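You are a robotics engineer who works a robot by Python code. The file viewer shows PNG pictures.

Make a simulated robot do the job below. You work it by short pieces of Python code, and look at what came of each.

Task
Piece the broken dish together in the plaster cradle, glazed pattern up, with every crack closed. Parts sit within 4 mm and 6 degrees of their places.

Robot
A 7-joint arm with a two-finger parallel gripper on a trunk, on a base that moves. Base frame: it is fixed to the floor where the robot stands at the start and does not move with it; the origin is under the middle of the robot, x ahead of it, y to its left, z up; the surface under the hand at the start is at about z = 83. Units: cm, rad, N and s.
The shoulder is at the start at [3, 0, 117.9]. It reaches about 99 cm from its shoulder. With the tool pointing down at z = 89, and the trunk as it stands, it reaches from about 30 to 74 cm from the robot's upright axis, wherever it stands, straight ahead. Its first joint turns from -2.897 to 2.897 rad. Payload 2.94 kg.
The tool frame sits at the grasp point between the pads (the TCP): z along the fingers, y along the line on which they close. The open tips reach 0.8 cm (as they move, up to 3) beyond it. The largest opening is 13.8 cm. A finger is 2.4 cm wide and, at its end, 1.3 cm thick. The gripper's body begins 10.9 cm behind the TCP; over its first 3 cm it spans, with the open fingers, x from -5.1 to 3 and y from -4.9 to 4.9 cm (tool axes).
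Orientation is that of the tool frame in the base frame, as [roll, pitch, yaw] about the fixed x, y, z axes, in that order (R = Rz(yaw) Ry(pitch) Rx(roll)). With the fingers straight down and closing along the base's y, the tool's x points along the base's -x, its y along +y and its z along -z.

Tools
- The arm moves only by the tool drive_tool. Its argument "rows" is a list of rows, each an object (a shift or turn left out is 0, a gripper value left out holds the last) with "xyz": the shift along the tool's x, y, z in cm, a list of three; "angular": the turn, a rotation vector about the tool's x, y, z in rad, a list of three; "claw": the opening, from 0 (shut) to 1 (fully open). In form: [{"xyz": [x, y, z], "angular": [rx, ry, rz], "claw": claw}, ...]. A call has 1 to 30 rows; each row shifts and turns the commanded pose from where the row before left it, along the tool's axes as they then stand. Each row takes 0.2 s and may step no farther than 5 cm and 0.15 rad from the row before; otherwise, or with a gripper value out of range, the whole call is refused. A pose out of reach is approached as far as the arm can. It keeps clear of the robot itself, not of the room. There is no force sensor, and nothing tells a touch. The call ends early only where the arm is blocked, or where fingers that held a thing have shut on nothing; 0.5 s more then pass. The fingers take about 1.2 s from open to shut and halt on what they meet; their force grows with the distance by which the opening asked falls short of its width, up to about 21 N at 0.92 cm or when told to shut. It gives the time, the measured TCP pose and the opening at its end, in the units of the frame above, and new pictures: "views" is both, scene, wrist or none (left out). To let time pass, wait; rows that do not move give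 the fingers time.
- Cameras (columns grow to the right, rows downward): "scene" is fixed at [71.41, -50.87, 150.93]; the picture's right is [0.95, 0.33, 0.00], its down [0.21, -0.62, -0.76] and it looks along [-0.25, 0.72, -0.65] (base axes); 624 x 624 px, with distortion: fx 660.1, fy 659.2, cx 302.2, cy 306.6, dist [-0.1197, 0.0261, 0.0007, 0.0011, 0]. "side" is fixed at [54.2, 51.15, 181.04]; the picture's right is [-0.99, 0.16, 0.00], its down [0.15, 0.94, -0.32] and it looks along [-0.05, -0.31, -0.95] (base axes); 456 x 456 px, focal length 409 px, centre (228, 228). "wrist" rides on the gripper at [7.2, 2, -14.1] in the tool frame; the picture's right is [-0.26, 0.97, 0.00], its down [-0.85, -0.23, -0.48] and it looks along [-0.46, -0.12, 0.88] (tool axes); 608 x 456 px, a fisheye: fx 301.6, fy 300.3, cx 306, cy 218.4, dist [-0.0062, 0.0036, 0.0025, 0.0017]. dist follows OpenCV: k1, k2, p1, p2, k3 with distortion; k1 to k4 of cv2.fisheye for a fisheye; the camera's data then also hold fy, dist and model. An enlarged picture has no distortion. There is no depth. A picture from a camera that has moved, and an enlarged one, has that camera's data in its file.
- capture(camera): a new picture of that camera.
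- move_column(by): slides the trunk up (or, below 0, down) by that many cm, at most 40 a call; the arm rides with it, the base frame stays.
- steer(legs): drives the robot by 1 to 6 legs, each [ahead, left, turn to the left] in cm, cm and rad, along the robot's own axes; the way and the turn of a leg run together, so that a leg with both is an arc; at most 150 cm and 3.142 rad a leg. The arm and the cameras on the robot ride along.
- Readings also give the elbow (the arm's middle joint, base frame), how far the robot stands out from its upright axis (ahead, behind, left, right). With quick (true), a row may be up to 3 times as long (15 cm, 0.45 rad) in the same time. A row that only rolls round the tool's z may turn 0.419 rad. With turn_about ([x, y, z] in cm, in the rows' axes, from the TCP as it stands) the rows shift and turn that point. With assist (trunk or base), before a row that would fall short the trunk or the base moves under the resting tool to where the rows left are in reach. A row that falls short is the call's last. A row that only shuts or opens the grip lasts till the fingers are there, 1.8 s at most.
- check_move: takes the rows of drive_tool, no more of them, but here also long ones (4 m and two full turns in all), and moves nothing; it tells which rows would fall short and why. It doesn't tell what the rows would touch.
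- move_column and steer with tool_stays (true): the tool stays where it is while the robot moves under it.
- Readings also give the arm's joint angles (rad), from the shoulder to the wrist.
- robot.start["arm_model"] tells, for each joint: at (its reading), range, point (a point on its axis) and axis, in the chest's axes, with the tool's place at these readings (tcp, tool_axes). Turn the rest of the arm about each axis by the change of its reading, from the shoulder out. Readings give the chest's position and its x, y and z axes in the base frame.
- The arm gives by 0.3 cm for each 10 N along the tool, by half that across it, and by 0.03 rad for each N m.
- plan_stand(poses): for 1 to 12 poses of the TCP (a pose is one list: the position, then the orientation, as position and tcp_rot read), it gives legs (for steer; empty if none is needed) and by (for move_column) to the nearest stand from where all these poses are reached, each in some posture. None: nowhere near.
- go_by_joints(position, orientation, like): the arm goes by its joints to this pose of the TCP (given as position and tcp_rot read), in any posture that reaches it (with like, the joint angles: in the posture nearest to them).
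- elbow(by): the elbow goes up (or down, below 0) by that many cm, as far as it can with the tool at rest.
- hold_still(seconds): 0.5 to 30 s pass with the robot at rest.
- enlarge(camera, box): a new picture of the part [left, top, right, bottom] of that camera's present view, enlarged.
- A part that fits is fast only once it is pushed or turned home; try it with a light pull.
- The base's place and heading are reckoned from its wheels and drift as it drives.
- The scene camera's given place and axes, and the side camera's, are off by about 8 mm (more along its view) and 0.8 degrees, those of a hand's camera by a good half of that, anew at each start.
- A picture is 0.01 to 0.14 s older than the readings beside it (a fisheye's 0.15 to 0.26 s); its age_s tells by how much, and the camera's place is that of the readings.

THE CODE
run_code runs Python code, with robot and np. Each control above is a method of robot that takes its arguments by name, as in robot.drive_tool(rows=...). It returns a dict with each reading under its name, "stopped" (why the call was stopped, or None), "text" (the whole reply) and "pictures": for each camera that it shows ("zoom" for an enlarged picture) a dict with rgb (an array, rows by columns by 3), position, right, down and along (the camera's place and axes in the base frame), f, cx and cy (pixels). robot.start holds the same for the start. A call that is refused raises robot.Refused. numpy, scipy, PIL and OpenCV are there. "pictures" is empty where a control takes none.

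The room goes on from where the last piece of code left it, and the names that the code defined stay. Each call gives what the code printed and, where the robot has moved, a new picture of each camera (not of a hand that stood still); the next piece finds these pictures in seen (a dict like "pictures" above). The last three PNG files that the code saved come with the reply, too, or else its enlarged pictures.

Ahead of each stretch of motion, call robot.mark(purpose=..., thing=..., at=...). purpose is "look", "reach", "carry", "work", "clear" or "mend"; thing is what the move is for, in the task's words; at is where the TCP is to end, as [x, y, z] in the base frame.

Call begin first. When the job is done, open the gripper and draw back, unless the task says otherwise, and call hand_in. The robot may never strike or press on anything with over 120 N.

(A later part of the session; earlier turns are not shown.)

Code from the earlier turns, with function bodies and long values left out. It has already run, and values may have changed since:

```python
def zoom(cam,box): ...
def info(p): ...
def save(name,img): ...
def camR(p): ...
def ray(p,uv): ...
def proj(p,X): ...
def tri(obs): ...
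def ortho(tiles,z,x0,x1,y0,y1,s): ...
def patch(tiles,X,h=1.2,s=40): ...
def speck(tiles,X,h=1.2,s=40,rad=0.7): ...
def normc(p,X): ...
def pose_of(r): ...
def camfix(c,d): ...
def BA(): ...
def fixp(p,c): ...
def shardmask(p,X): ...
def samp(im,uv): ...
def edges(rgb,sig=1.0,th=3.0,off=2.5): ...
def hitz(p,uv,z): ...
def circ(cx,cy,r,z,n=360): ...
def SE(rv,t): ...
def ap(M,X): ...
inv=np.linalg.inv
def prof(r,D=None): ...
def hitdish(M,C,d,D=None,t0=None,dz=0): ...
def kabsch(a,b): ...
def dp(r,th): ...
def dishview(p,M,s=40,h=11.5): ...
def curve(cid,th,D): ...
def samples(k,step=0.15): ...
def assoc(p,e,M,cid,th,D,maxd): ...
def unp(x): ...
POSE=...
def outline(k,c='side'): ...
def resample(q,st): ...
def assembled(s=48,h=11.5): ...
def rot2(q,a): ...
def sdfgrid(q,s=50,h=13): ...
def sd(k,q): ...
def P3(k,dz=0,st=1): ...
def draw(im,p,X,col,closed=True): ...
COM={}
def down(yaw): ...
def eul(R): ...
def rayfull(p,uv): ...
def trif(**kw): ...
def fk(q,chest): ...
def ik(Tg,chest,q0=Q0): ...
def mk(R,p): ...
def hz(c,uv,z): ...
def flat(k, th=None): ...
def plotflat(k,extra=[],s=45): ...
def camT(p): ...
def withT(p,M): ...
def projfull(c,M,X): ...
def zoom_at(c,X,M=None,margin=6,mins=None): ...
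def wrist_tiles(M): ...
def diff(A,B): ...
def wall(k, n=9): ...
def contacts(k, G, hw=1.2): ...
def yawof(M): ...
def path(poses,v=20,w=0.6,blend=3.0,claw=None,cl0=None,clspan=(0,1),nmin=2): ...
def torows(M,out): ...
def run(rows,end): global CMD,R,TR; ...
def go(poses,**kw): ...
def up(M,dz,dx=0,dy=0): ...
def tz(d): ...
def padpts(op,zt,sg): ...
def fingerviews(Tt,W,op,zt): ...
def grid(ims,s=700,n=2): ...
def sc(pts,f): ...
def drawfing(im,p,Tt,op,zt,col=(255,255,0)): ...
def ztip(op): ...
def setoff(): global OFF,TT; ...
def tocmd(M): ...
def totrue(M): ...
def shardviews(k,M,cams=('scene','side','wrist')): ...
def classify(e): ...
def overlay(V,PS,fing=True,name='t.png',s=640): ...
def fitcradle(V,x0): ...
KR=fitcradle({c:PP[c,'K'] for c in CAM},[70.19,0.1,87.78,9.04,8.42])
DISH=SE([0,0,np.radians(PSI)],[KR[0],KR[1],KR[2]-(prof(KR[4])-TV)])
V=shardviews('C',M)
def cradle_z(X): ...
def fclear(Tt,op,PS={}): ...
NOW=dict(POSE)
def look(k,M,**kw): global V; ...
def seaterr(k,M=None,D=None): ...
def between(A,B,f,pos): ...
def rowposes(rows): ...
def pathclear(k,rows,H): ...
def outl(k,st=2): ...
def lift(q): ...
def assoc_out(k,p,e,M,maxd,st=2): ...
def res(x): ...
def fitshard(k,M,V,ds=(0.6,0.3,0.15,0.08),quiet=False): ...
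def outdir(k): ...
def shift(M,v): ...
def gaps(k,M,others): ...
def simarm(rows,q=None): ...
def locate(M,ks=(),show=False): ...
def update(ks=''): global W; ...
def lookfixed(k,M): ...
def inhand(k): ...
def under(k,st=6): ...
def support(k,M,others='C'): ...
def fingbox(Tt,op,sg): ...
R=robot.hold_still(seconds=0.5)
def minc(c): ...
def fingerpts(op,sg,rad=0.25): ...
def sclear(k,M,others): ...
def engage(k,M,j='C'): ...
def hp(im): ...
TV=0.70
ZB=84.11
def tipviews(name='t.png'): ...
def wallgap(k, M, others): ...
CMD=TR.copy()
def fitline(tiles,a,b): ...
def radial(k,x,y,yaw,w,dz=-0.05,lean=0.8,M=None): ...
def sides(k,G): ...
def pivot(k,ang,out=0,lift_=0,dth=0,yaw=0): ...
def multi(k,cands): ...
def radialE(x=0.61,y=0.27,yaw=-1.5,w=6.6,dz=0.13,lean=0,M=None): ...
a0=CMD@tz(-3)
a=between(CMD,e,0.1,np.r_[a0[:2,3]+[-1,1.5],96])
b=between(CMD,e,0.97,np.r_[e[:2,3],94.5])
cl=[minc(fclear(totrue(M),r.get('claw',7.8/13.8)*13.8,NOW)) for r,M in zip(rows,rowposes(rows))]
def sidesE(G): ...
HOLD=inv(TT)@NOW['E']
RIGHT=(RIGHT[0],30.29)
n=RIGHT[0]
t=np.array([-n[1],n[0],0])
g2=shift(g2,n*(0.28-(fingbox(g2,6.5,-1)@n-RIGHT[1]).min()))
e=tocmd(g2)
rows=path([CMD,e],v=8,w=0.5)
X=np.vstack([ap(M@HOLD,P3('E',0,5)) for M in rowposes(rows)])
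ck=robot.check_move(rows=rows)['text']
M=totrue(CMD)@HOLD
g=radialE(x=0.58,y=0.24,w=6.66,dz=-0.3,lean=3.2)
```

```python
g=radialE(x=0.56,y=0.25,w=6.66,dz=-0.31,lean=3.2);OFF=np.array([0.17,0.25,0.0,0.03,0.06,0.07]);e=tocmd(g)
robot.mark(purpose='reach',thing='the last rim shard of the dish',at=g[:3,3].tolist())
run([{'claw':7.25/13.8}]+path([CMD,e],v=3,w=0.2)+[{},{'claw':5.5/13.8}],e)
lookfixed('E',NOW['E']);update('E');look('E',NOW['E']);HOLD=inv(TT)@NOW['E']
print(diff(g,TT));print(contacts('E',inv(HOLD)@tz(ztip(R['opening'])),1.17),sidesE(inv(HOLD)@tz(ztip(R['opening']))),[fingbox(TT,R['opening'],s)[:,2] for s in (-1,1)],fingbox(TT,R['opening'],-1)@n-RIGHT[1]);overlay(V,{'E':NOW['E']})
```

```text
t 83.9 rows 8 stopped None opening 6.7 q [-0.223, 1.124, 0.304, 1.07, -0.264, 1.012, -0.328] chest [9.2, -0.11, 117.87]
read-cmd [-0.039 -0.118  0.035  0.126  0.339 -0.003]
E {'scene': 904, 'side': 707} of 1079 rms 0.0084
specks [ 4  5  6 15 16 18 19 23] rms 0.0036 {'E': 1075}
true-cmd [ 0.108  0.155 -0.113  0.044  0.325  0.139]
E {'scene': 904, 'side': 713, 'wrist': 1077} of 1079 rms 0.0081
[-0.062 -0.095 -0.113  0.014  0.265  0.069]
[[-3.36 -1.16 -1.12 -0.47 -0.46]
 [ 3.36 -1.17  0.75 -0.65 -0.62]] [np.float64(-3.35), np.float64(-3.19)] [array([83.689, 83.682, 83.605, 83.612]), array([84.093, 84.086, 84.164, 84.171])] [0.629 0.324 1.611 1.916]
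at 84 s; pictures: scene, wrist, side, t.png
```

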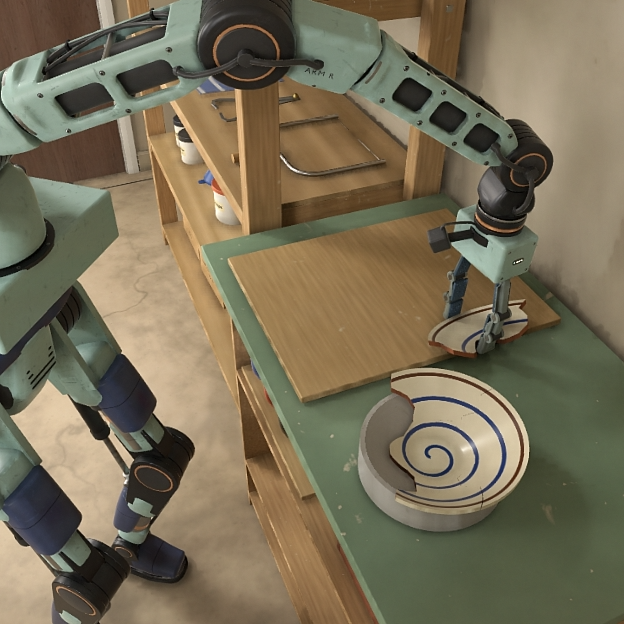

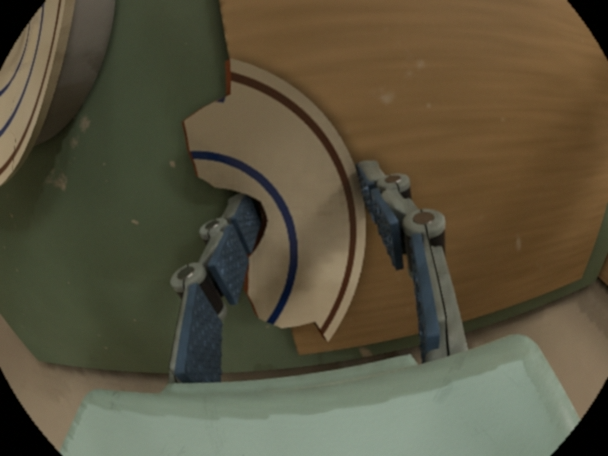

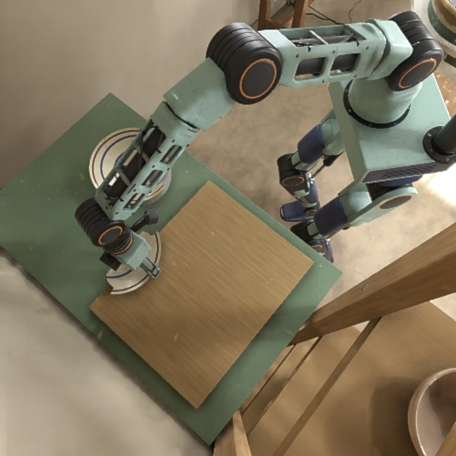

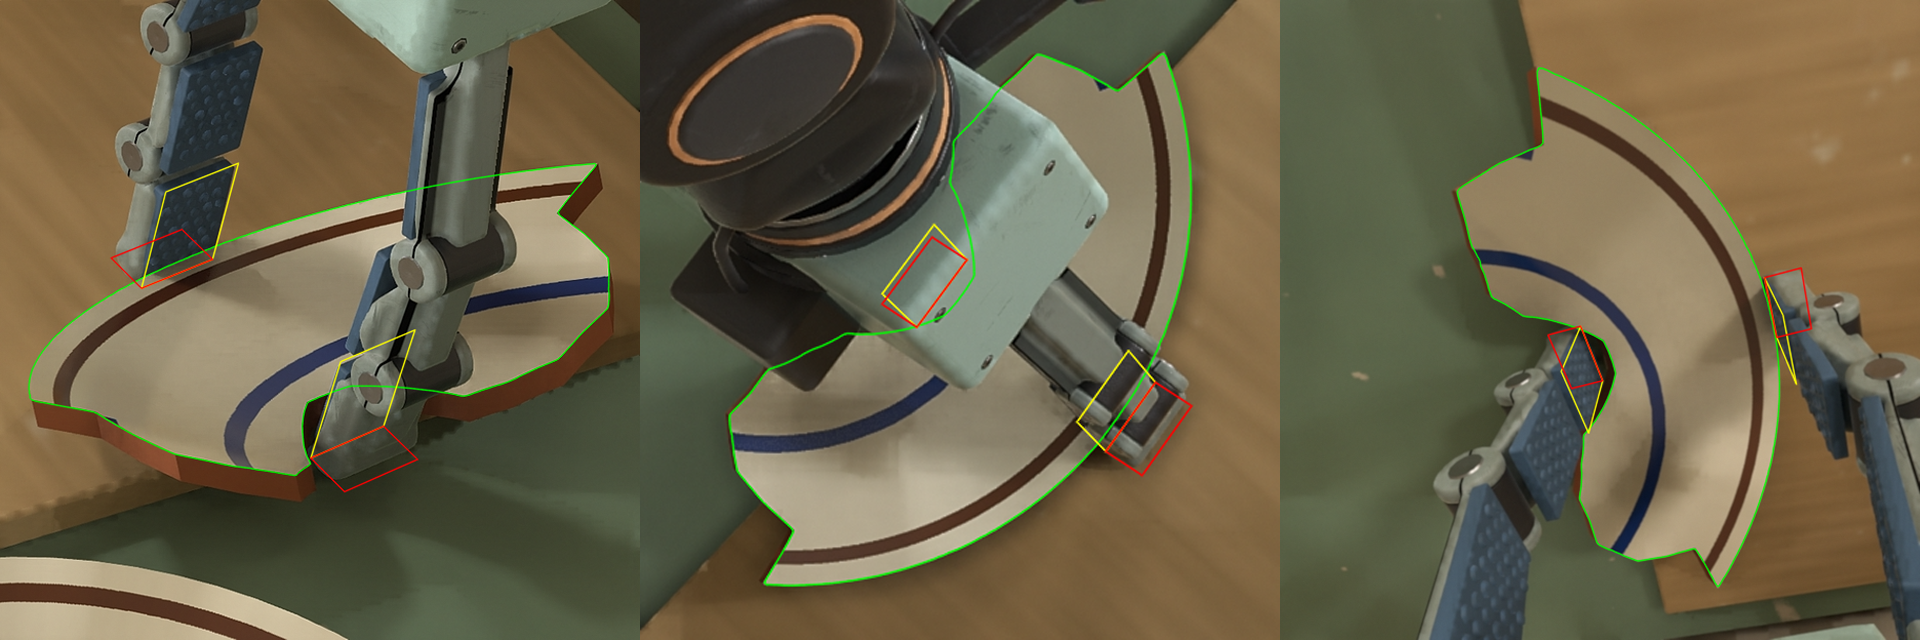

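```python
tg=pivot('E',20,1.0)@inv(HOLD)
robot.mark(purpose='carry',thing='the last rim shard of the dish',at=tg[:3,3].tolist())
go([up(CMD,1.0)],v=3.5);H=inhand('E');lookfixed('E',totrue(CMD)@H);print(ap(NOW['E'],P3('E',-TV))[:,2].min()-ZB)
PS={k:NOW[k] for k in 'ABCD'}
for a in (14,17,20,23):
    for out in (0.8,1.0,1.2):
        for l in np.arange(0,1.5,0.02):
            if minc(fclear(pivot('E',a,out,l)@inv(H),R['opening'],PS))>=0.04: break
        M=pivot('E',a,out,l);print(a,out,round(l,2),wallgap('E',M,'ACD'),'com r %.2f'%np.hypot(*(ap(M,COM['E'])-DISH[:3,3])[:2]))
for dth in (0,0.4,0.8):
    for yaw in (-1,0,1):
        print(dth,yaw,[gaps('E',pivot('E',a,1.0,0,dth,yaw),'ADC') for a in (20,12,4)])
save('t.png',zoom('scene',[420,270,535,385])['rgb'])
```

```text
t 85.0 rows 4 stopped None opening 6.63 q [-0.225, 1.11, 0.305, 1.065, -0.26, 1.03, -0.328] chest [9.13, -0.03, 117.78]
read-cmd [ 0.091  0.102 -0.005 -0.07   0.206 -0.002]
E {'wrist': 1076} of 1079 rms 0.0075
in-hand change [-0.003 -0.003 -0.001] [-0.126 -0.072 -0.027]
E {'scene': 905, 'side': 710} of 1079 rms 0.0081
0.9812801207286412
14 0.8 0.36 {'A': (0.05, 1.87, -0.29), 'C': (0.09, 3.0, -0.46), 'D': (0.01, 1.74, -0.27)} com r 7.15
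14 1.0 0.36 {'A': (0.07, 2.02, -0.37), 'C': (0.2, 3.0, -0.41), 'D': (0.05, 1.89, -0.31)} com r 7.34
14 1.2 0.38 {'A': (0.09, 2.2, -0.44), 'C': (0.3, 3.0, -0.37), 'D': (0.08, 2.07, -0.38)} com r 7.52
17 0.8 0.18 {'A': (0.07, 1.58, -0.29), 'C': (0.12, 3.0, -0.41), 'D': (0.04, 1.46, -0.2)} com r 7.28
17 1.0 0.2 {'A': (0.09, 1.73, -0.36), 'C': (0.22, 3.0, -0.36), 'D': (0.08, 1.65, -0.27)} com r 7.47
17 1.2 0.2 {'A': (0.13, 1.88, -0.4), 'C': (0.33, 3.0, -0.3), 'D': (0.12, 1.8, -0.32)} com r 7.66
20 0.8 0.0 {'A': (0.09, 1.41, -0.27), 'C': (0.14, 3.0, -0.35), 'D': (0.08, 1.3, -0.17)} com r 7.42
20 1.0 0.02 {'A': (0.13, 1.57, -0.34), 'C': (0.25, 3.0, -0.29), 'D': (0.12, 1.45, -0.24)} com r 7.61
20 1.2 0.02 {'A': (0.17, 1.71, -0.38), 'C': (0.37, 3.0, -0.21), 'D': (0.17, 1.53, -0.28)} com r 7.80
23 0.8 0.0 {'A': (0.11, 1.65, -0.4), 'C': (0.13, 3.0, -0.5), 'D': (0.1, 1.55, -0.3)} com r 7.47
23 1.0 0.0 {'A': (0.15, 1.73, -0.45), 'C': (0.24, 3.0, -0.41), 'D': (0.14, 1.64, -0.34)} com r 7.66
23 1.2 0.0 {'A': (0.2, 1.85, -0.5), 'C': (0.36, 3.0, -0.32), 'D': (0.19, 1.7, -0.38)} com r 7.86
0 -1 [{'A': 0.1, 'D': 0.14, 'C': 0.17}, {'A': 0.06, 'D': 0.1, 'C': 0.24}, {'A': 0.04, 'D': 0.07, 'C': 0.37}]
0 0 [{'A': 0.13, 'D': 0.12, 'C': 0.25}, {'A': 0.09, 'D': 0.07, 'C': 0.31}, {'A': 0.07, 'D': 0.05, 'C': 0.41}]
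0 1 [{'A': 0.15, 'D': 0.11, 'C': 0.17}, {'A': 0.12, 'D': 0.06, 'C': 0.22}, {'A': 0.1, 'D': 0.02, 'C': 0.32}]
0.4 -1 [{'A': 0.06, 'D': 0.19, 'C': 0.16}, {'A': 0.01, 'D': 0.14, 'C': 0.23}, {'A': -0.01, 'D': 0.11, 'C': 0.35}]
0.4 0 [{'A': 0.08, 'D': 0.17, 'C': 0.24}, {'A': 0.05, 'D': 0.12, 'C': 0.31}, {'A': 0.02, 'D': 0.09, 'C': 0.42}]
0.4 1 [{'A': 0.11, 'D': 0.15, 'C': 0.18}, {'A': 0.08, 'D': 0.1, 'C': 0.23}, {'A': 0.06, 'D': 0.07, 'C': 0.33}]
0.8 -1 [{'A': 0.01, 'D': 0.23, 'C': 0.14}, {'A': -0.03, 'D': 0.18, 'C': 0.21}, {'A': -0.04, 'D': 0.16, 'C': 0.34}]
0.8 0 [{'A': 0.04, 'D': 0.22, 'C': 0.23}, {'A': -0.01, 'D': 0.17, 'C': 0.3}, {'A': -0.01, 'D': 0.13, 'C': 0.42}]
0.8 1 [{'A': 0.06, 'D': 0.2, 'C': 0.2}, {'A': 0.04, 'D': 0.15, 'C': 0.25}, {'A': 0.02, 'D': 0.12, 'C': 0.35}]
at 85 s; pictures: scene, wrist, side, t.png
```

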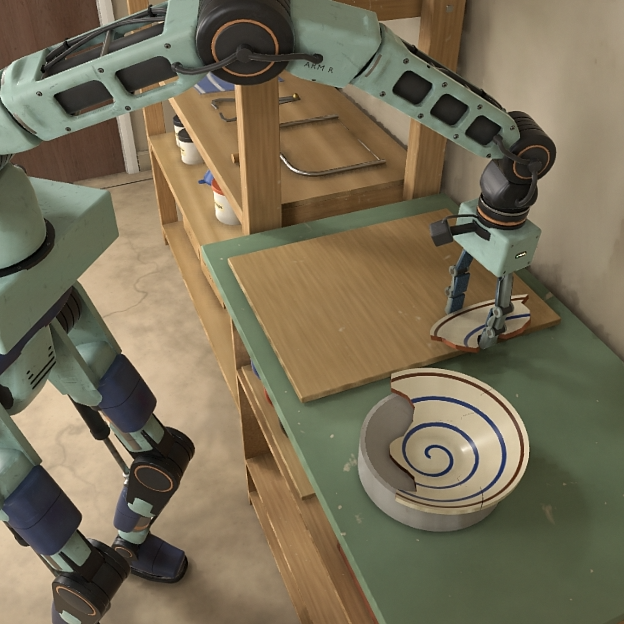

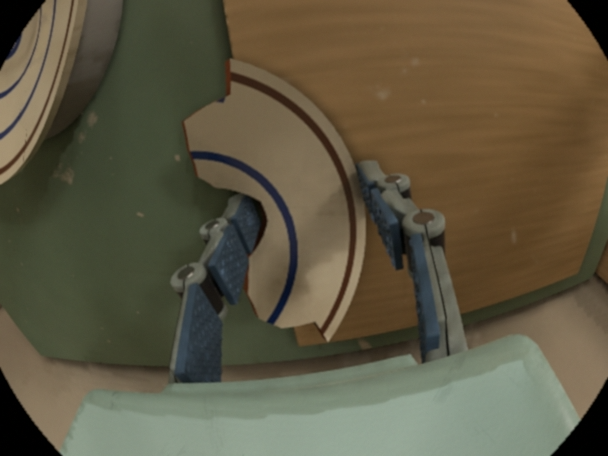

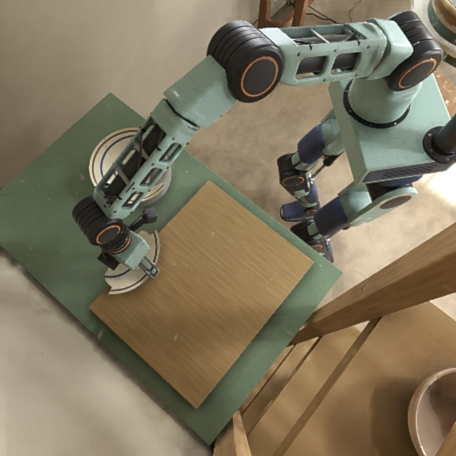

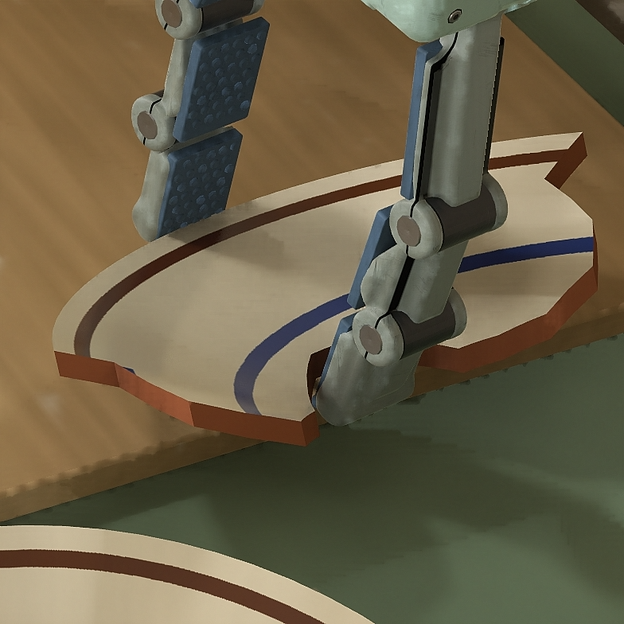

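```python
HOLD=H
for dth in (0,0.15,0.3): print(dth,[(a,wallgap('E',pivot('E',a,1.3,0,dth,0),'AD')) for a in (14,10,6,2)])
REL=pivot('E',20.5,1.3,0,0.1,0);tg=REL@inv(HOLD);print(fclear(tg,6.65,PS),fclear(tg,7.15,PS),np.hypot(*(ap(REL,COM['E'])-DISH[:3,3])[:2]),sclear('E',REL,'ACD'))
OFF=np.array([0.18,0.2,-0.12,0,0.1,0.05])
e=tocmd(up(tg,1.2));a=between(CMD,e,0.1,np.r_[CMD[:2,3]+[-2,0],94]);m=between(CMD,e,0.55,[64,13,96]);b=between(CMD,e,1,np.r_[e[:2,3],95.5])
rows=path([CMD,a,m,b,e],v=12,w=0.45,blend=2.2);cl=pathclear('E',rows,HOLD);print(cl,[minc(fclear(totrue(M),6.65,PS)) for M in rowposes(rows)]);ck=robot.check_move(rows=rows)['text'];print(ck,tg[:3,3])
assert cl.min()>0.7 and 'every row' in ck
robot.mark(purpose='carry',thing='the last rim shard of the dish',at=tg[:3,3].tolist())
run(rows,e);lookfixed('E',up(REL,1.2));update('ABE')
print('slip',diff(TT@HOLD@flat('E'),NOW['E']@flat('E')));look('E',NOW['E']);overlay(V,{k:NOW[k] for k in 'ACDE'},fing=False);print(diff(up(REL,1.2)@flat('E'),NOW['E']@flat('E')),gaps('E',NOW['E'],'ADC'))
```

```text
0 [(14, {'A': (0.16, 1.23, -0.13), 'D': (0.15, 1.05, -0.07)}), (10, {'A': (0.13, 0.65, 0.03), 'D': (0.13, 0.44, 0.09)}), (6, {'A': (0.12, 0.12, 0.19), 'D': (0.11, 0.11, 0.22)}), (2, {'A': (0.11, 0.11, 0.33), 'D': (0.1, 0.1, 0.35)})]
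0.15 [(14, {'A': (0.14, 1.21, -0.13), 'D': (0.17, 1.08, -0.07)}), (10, {'A': (0.12, 0.63, 0.03), 'D': (0.15, 0.47, 0.08)}), (6, {'A': (0.1, 0.1, 0.19), 'D': (0.13, 0.13, 0.22)}), (2, {'A': (0.09, 0.09, 0.34), 'D': (0.11, 0.11, 0.35)})]
0.3 [(14, {'A': (0.12, 1.19, -0.11), 'D': (0.19, 1.1, -0.08)}), (10, {'A': (0.1, 0.61, 0.04), 'D': (0.17, 0.49, 0.08)}), (6, {'A': (0.09, 0.09, 0.19), 'D': (0.15, 0.15, 0.22)}), (2, {'A': (0.07, 0.07, 0.34), 'D': (0.13, 0.13, 0.35)})]
{-1: {'K': 0.49, 'C': 0.05}, 1: {'K': 5.56}} {-1: {'K': 0.63, 'C': 0.11}, 1: {'K': 5.67}} 7.919440720453839 {'K': 0.0}
[1.6 3.  5.2 6.9 7.5 7.8 4.7 3.9 3.3 3.2 3.  3.2 3.9 4.6 4.7 4.9 3.8 2.5 1.9] [2.23, 3.63, 5.81, 7.44, 8.1, 8.39, 8.69, 8.98, 9.25, 2.65, 2.49, 3.23, 4.08, 5.42, 5.55, 4.83, 3.26, 1.8, 1.25]
every row is in reach [61.974 -2.394 90.477]
t 89.2 rows 19 stopped None opening 6.63 q [0.339, 0.867, 0.48, 1.543, -0.483, 1.091, -1.511] chest [9.13, -0.07, 117.93]
read-cmd [-0.044 -0.156  0.013 -0.15   0.021 -0.028]
E {'scene': 815, 'side': 782} of 1079 rms 0.0112
specks [15 18 19] rms 0.0046 {'A': 595, 'B': 1002, 'E': 1063}
true-cmd [ 0.061  0.018 -0.057 -0.064  0.024  0.069]
slip [-0.024  0.03  -0.065 -0.165 -0.028  0.055]
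E {'scene': 822, 'side': 776, 'wrist': 1063} of 1079 rms 0.0140
[-0.138 -0.157  0.003 -0.204 -0.179  0.031] {'A': 0.13, 'D': 0.36, 'C': 0.44}
at 89 s; pictures: scene, wrist, side, t.png
```

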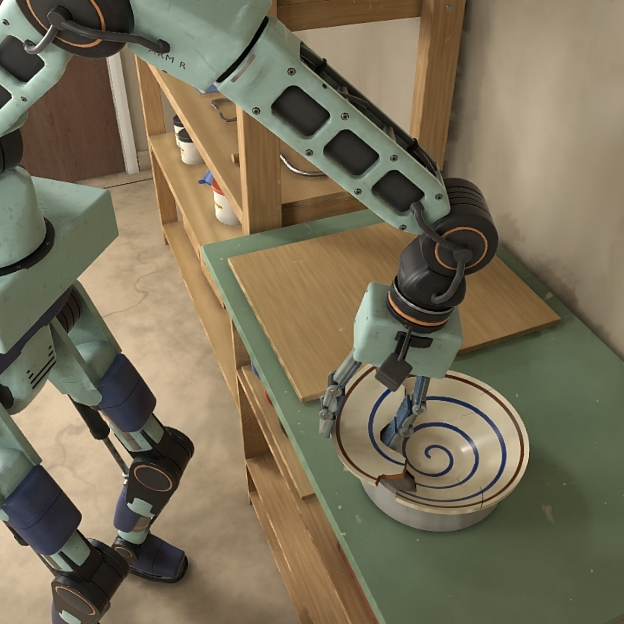

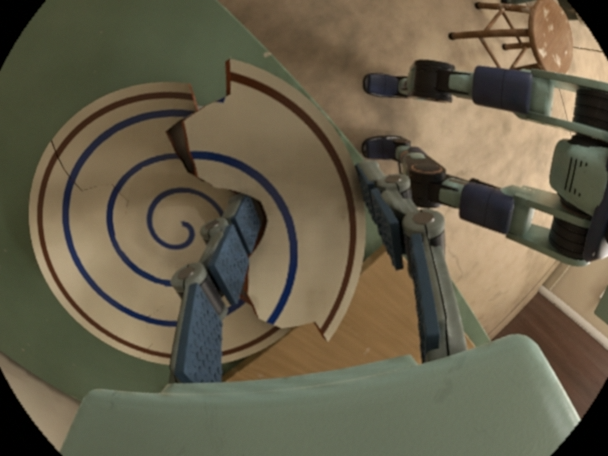

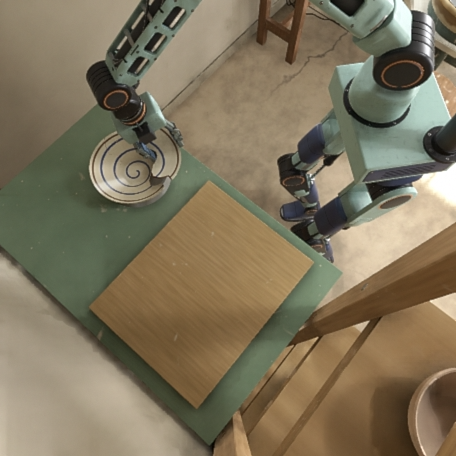

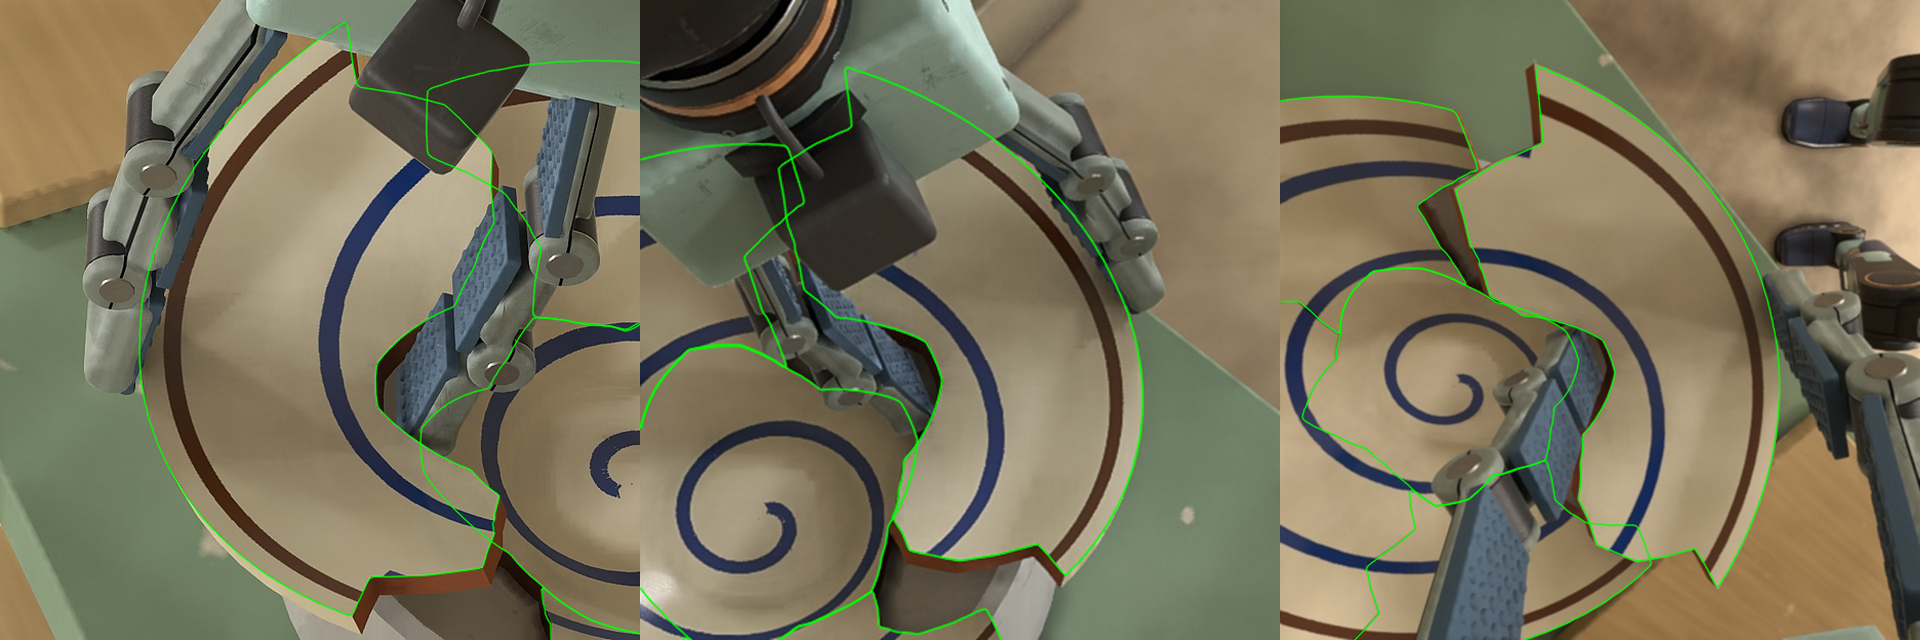

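```python
HOLD=inv(TT)@NOW['E'];REL=pivot('E',21,1.25,0,0.03,0);tg=REL@inv(HOLD);print(fclear(tg,6.65,PS))
OFF[:3]+=[0.03,0.05,0]
go([tocmd(up(tg,0.6)),tocmd(up(tg,0.03))],v=2.5,blend=0.2);lookfixed('E',REL);update('ABE');look('E',NOW['E']);overlay(V,{k:NOW[k] for k in 'ACDE'},fing=False)
print(diff(REL@flat('E'),NOW['E']@flat('E')),gaps('E',NOW['E'],'ADC'),sclear('E',NOW['E'],'ACD'),fclear(TT,6.65,PS),fclear(TT,7.15,PS),'com r',np.hypot(*(ap(NOW['E'],COM['E'])-DISH[:3,3])[:2]))
```

```text
{-1: {'K': 0.59, 'C': 0.13}, 1: {'K': 5.58}}
t 90.6 rows 5 stopped None opening 6.63 q [0.332, 0.888, 0.473, 1.539, -0.49, 1.066, -1.504] chest [9.13, -0.07, 117.93]
read-cmd [ 0.128 -0.05  -0.062 -0.143 -0.057  0.077]
E {'scene': 804, 'side': 773} of 1079 rms 0.0111
specks [15 18 19] rms 0.0061 {'A': 594, 'B': 972, 'E': 1062}
true-cmd [ 0.165  0.094 -0.084  0.025  0.079  0.148]
E {'scene': 802, 'side': 779, 'wrist': 1064} of 1079 rms 0.0132
[ 0.092  0.017  0.071 -0.208 -0.109  0.087] {'A': 0.17, 'D': 0.17, 'C': 0.34} {'K': 0.09} {-1: {'K': 0.64, 'C': 0.15}, 1: {'K': 5.59}} {-1: {'K': 0.78, 'C': 0.2}, 1: {'K': 5.7}} com r 7.786708465367914
at 91 s; pictures: scene, wrist, side, t.png
```

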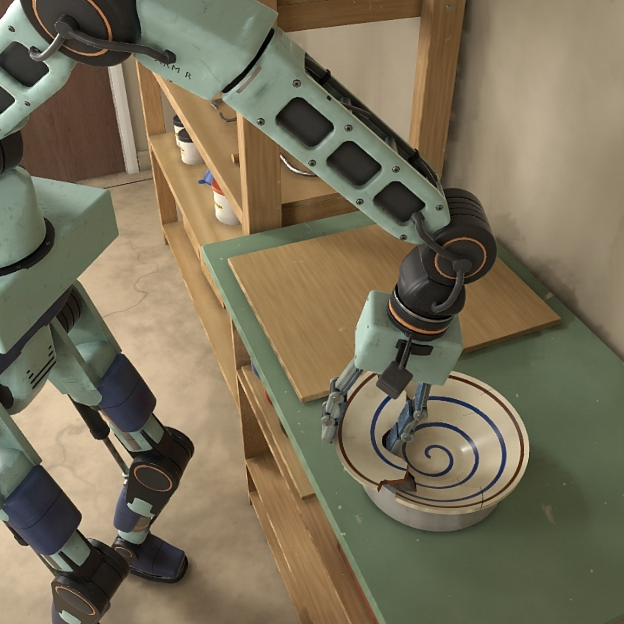

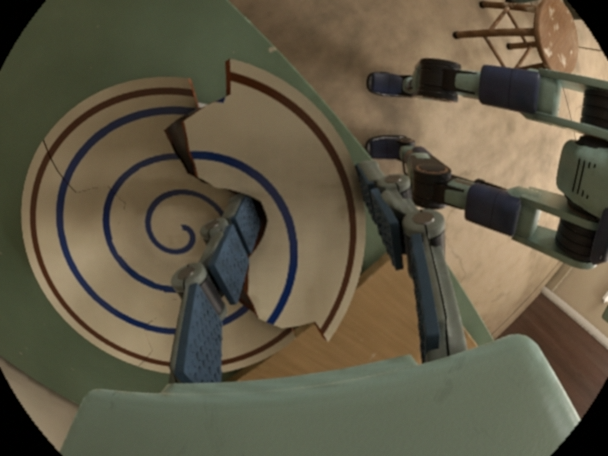

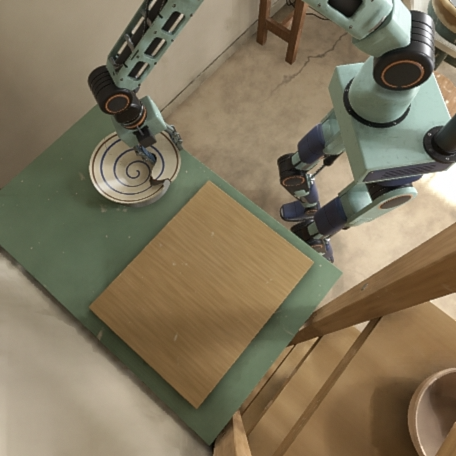

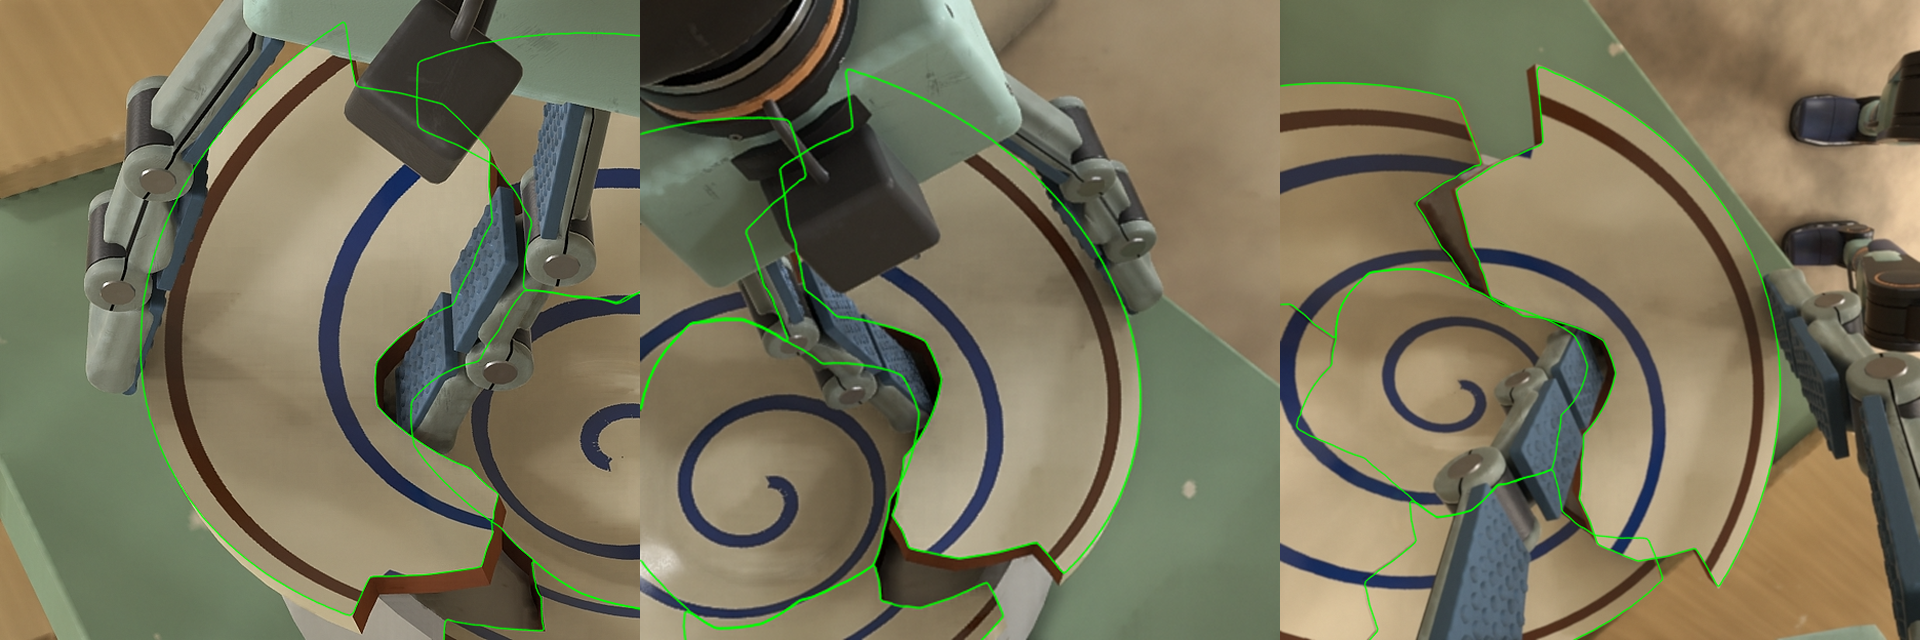

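```python
e=shift(up(CMD,-0.1),0.08*outdir('E'));run(torows(CMD,[e]),e)
lookfixed('E',REL);update('ABE');look('E',NOW['E']);overlay(V,{k:NOW[k] for k in 'ACDE'},fing=False)
print(diff(REL@flat('E'),NOW['E']@flat('E')),gaps('E',NOW['E'],'ADC'),sclear('E',NOW['E'],'ACD'),fclear(TT,6.65,PS),'com r',np.hypot(*(ap(NOW['E'],COM['E'])-DISH[:3,3])[:2]))
```

```text
t 91.1 rows 1 stopped None opening 6.63 q [0.332, 0.887, 0.473, 1.545, -0.49, 1.061, -1.504] chest [9.13, -0.07, 117.93]
read-cmd [-0.065 -0.019 -0.032 -0.113 -0.167  0.078]
E {'scene': 812, 'side': 787} of 1079 rms 0.0109
specks [] rms 0.0013 {'A': 596, 'B': 1008, 'E': 1064}
true-cmd [ 0.134  0.148 -0.074 -0.134 -0.171  0.277]
E {'scene': 812, 'side': 782, 'wrist': 1067} of 1079 rms 0.0108
[ 0.006  0.02  -0.001 -0.137 -0.073  0.161] {'A': 0.21, 'D': 0.17, 'C': 0.36} {'K': 0.0} {-1: {'K': 0.52, 'C': 0.05}, 1: {'K': 5.48}} com r 7.868743612841025
at 91 s; pictures: scene, wrist, side, t.png
```

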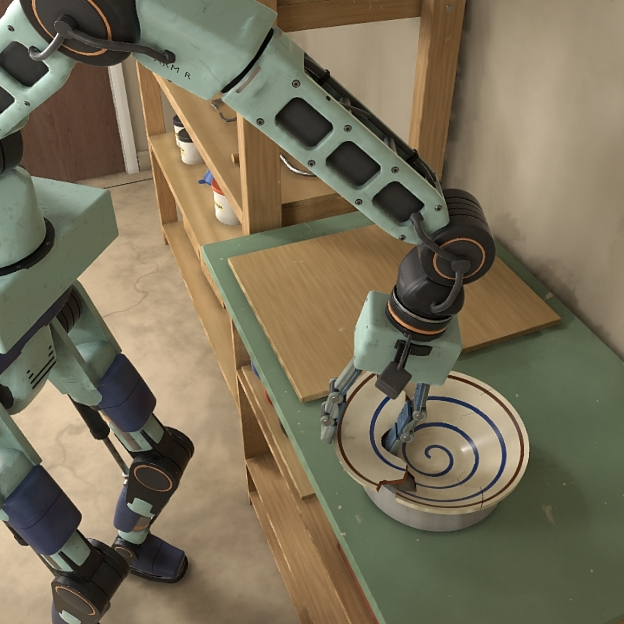

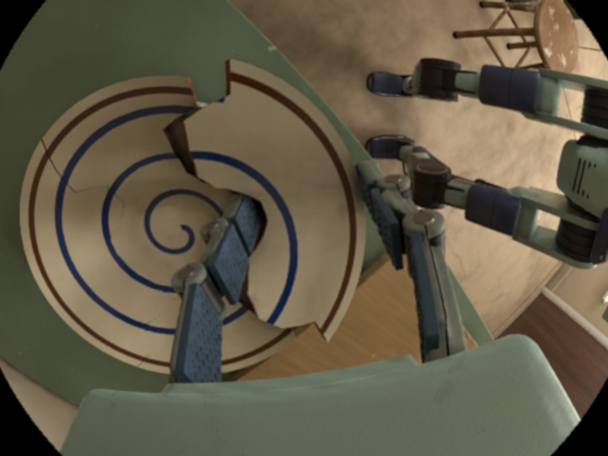

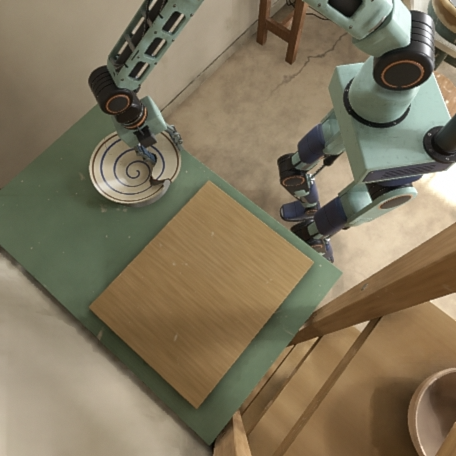

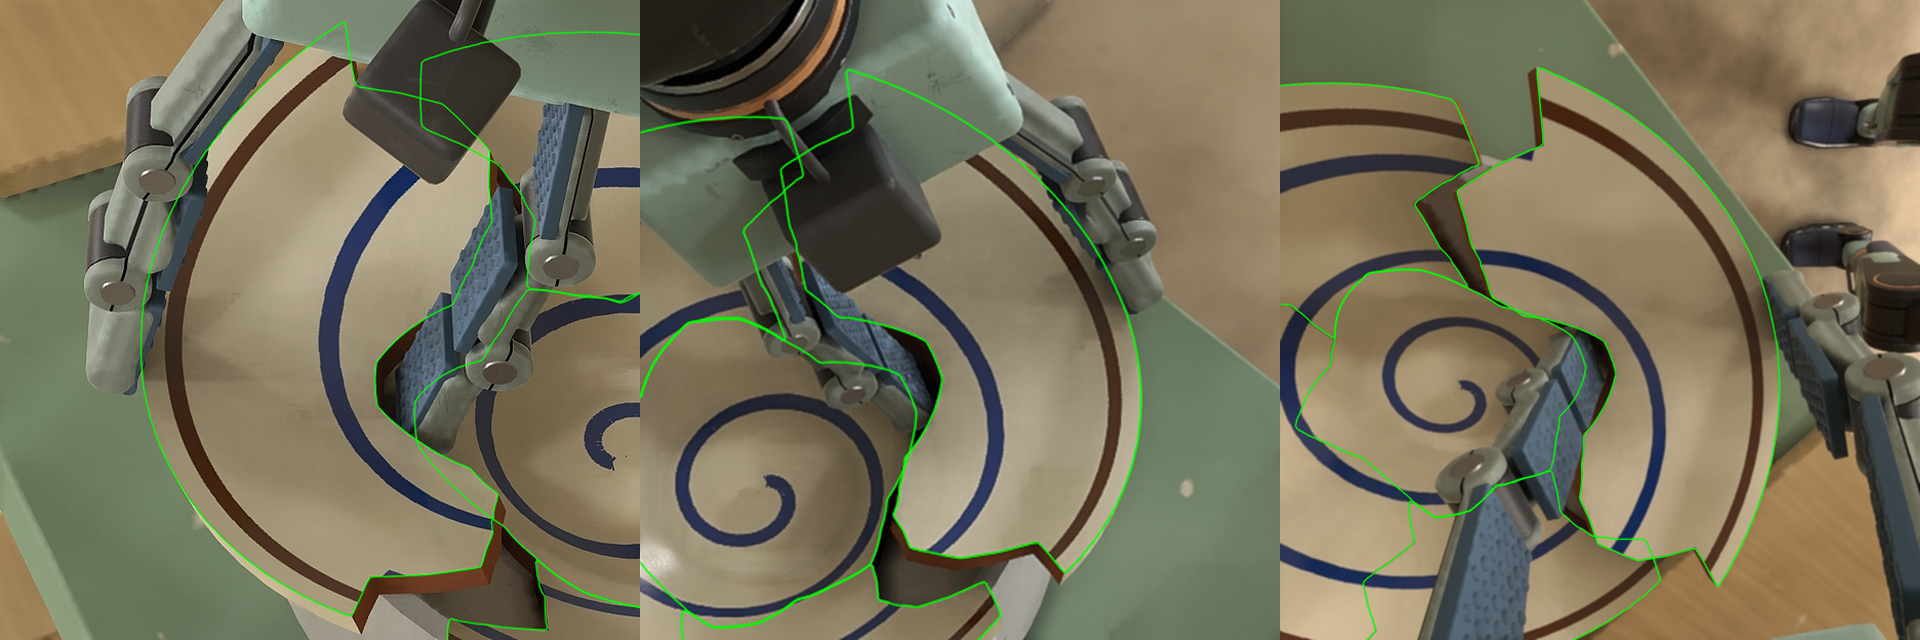

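```python
robot.mark(purpose='clear',thing='the last rim shard of the dish',at=CMD[:3,3].tolist())
run([{'claw':7.15/13.8},{},{}],CMD)
multi('E',[pivot('E',0,0),pivot('E',0,0.5),pivot('E',10,0.9),REL]);update('AB');look('E',NOW['E']);seaterr('E');overlay(V,{},fing=False)
print(gaps('E',NOW['E'],'ADC'),engage('E',NOW['E']),fclear(TT,7.15,NOW))
```

```text
t 92.1 rows 3 stopped None opening 7.15 q [0.333, 0.887, 0.473, 1.545, -0.49, 1.061, -1.503] chest [9.12, -0.07, 117.93]
read-cmd [-0.095 -0.029 -0.032 -0.113 -0.167  0.078]
best 1363
specks [ 7 11 15 18 19] rms 0.0068 {'A': 576, 'B': 940}
true-cmd [ 0.093  0.176 -0.06  -0.426 -0.249  0.171]
E {'scene': 758, 'side': 664, 'wrist': 847} of 1079 rms 0.0150
E com off (out,ccw,up) [-0.07  0.08  0.  ] turn [0.5  0.06 0.92] max point 0.24
{'A': -0.15, 'D': -0.04, 'C': -0.04} (np.float64(0.69), np.float64(0.72)) {-1: {'K': 0.67, 'C': 0.13, 'E': -0.04}, 1: {'K': 5.6}}
at 92 s; pictures: scene, wrist, side, t.png
```

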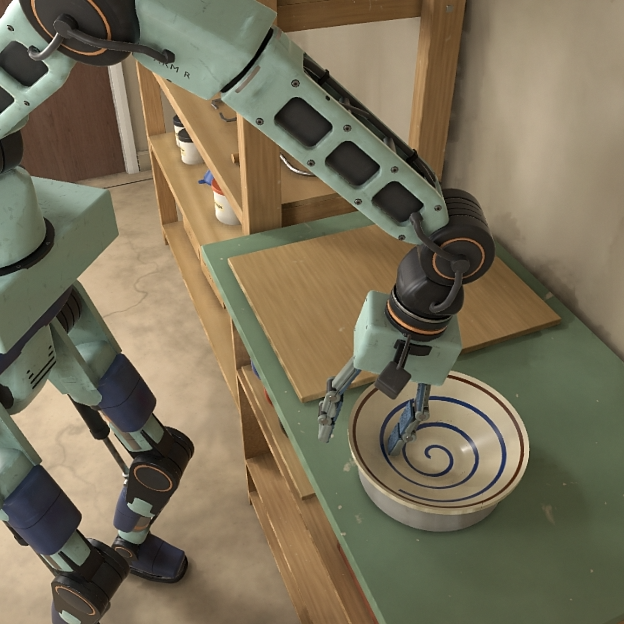

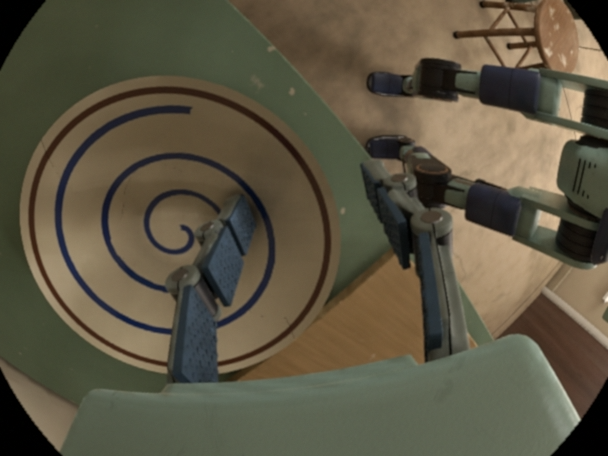

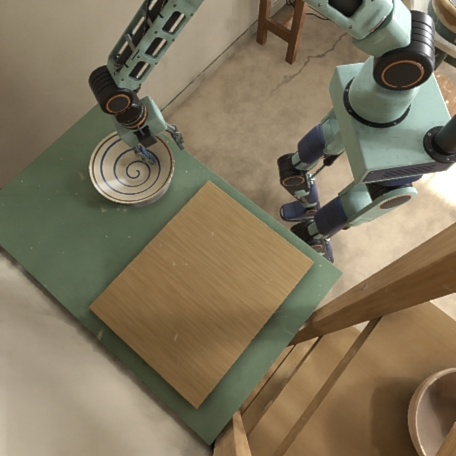

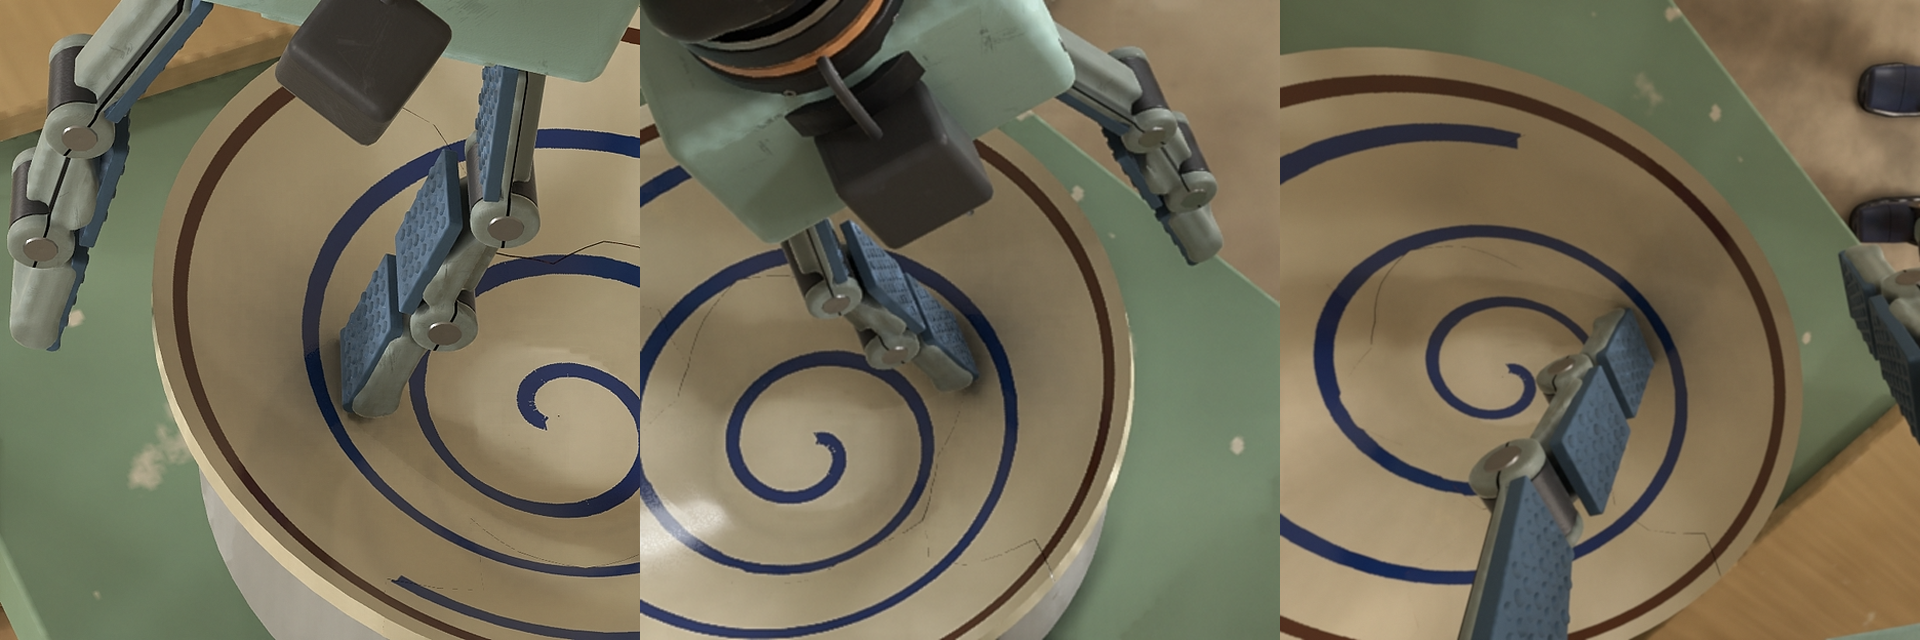

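```python
a0=CMD@tz(-5);e=mk(down(yawof(CMD)),[52,0,108])
robot.mark(purpose='clear',thing='the mended dish',at=e[:3,3].tolist())
go([a0,e],v=13,w=0.4,blend=2.0,claw=1.0,cl0=7.15/13.8,clspan=(0.35,0.9))
for k in 'ABCDE': lookfixed(k,NOW[k]);seaterr(k)
X=circ(KR[0],KR[1],11,89);V={c:zoom_at(c,np.vstack([X,circ(KR[0],KR[1],9,83)])) for c in ('scene','side')}
save('t.png',grid([V[c]['rgb'] for c in V],900))
tl=[fixp(zoom('side',[u,v,u+130,v+130]),'side') for u,v in ((80,200),(130,160),(190,165))]
fitline(tl,(29.5,31),(51.7,4.9));fitline(tl,(51.7,4.9),(84.0,33.1))
```

```text
t 94.8 rows 11 stopped None opening 13.79 q [0.613, 0.215, 0.679, 2.023, -0.162, 0.958, -1.682] chest [9.12, -0.07, 117.93]
read-cmd [ 0.12  -0.     0.01   0.047  0.048  0.104]
A {'scene': 566, 'side': 574} of 646 rms 0.0133
A com off (out,ccw,up) [-0.09  0.06 -0.01] turn [0.25 0.05 0.49] max point 0.15
B {'scene': 975, 'side': 911} of 1053 rms 0.0124
B com off (out,ccw,up) [-0.11  0.1   0.01] turn [0.56 0.02 0.65] max point 0.24
C {'scene': 501, 'side': 440} of 627 rms 0.0212
C com off (out,ccw,up) [-0.01 -0.01  0.01] turn [-0.35 -0.17  0.55] max point 0.07
D {'scene': 630, 'side': 555} of 656 rms 0.0111
D com off (out,ccw,up) [-0.05  0.06 -0.01] turn [0.18 0.05 0.05] max point 0.08
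E {'scene': 905, 'side': 868} of 1079 rms 0.0141
E com off (out,ccw,up) [-0.06  0.06  0.  ] turn [0.34 0.01 0.72] max point 0.19
30 -139.0828396708359 -42.12469105249572 0.005243830874846367 -0.31165747852101333
30 -49.06848280313567 30.368733010703487 0.010452153917245965 -0.27073563582516513
at 95 s; pictures: scene, wrist, side, t.png
```

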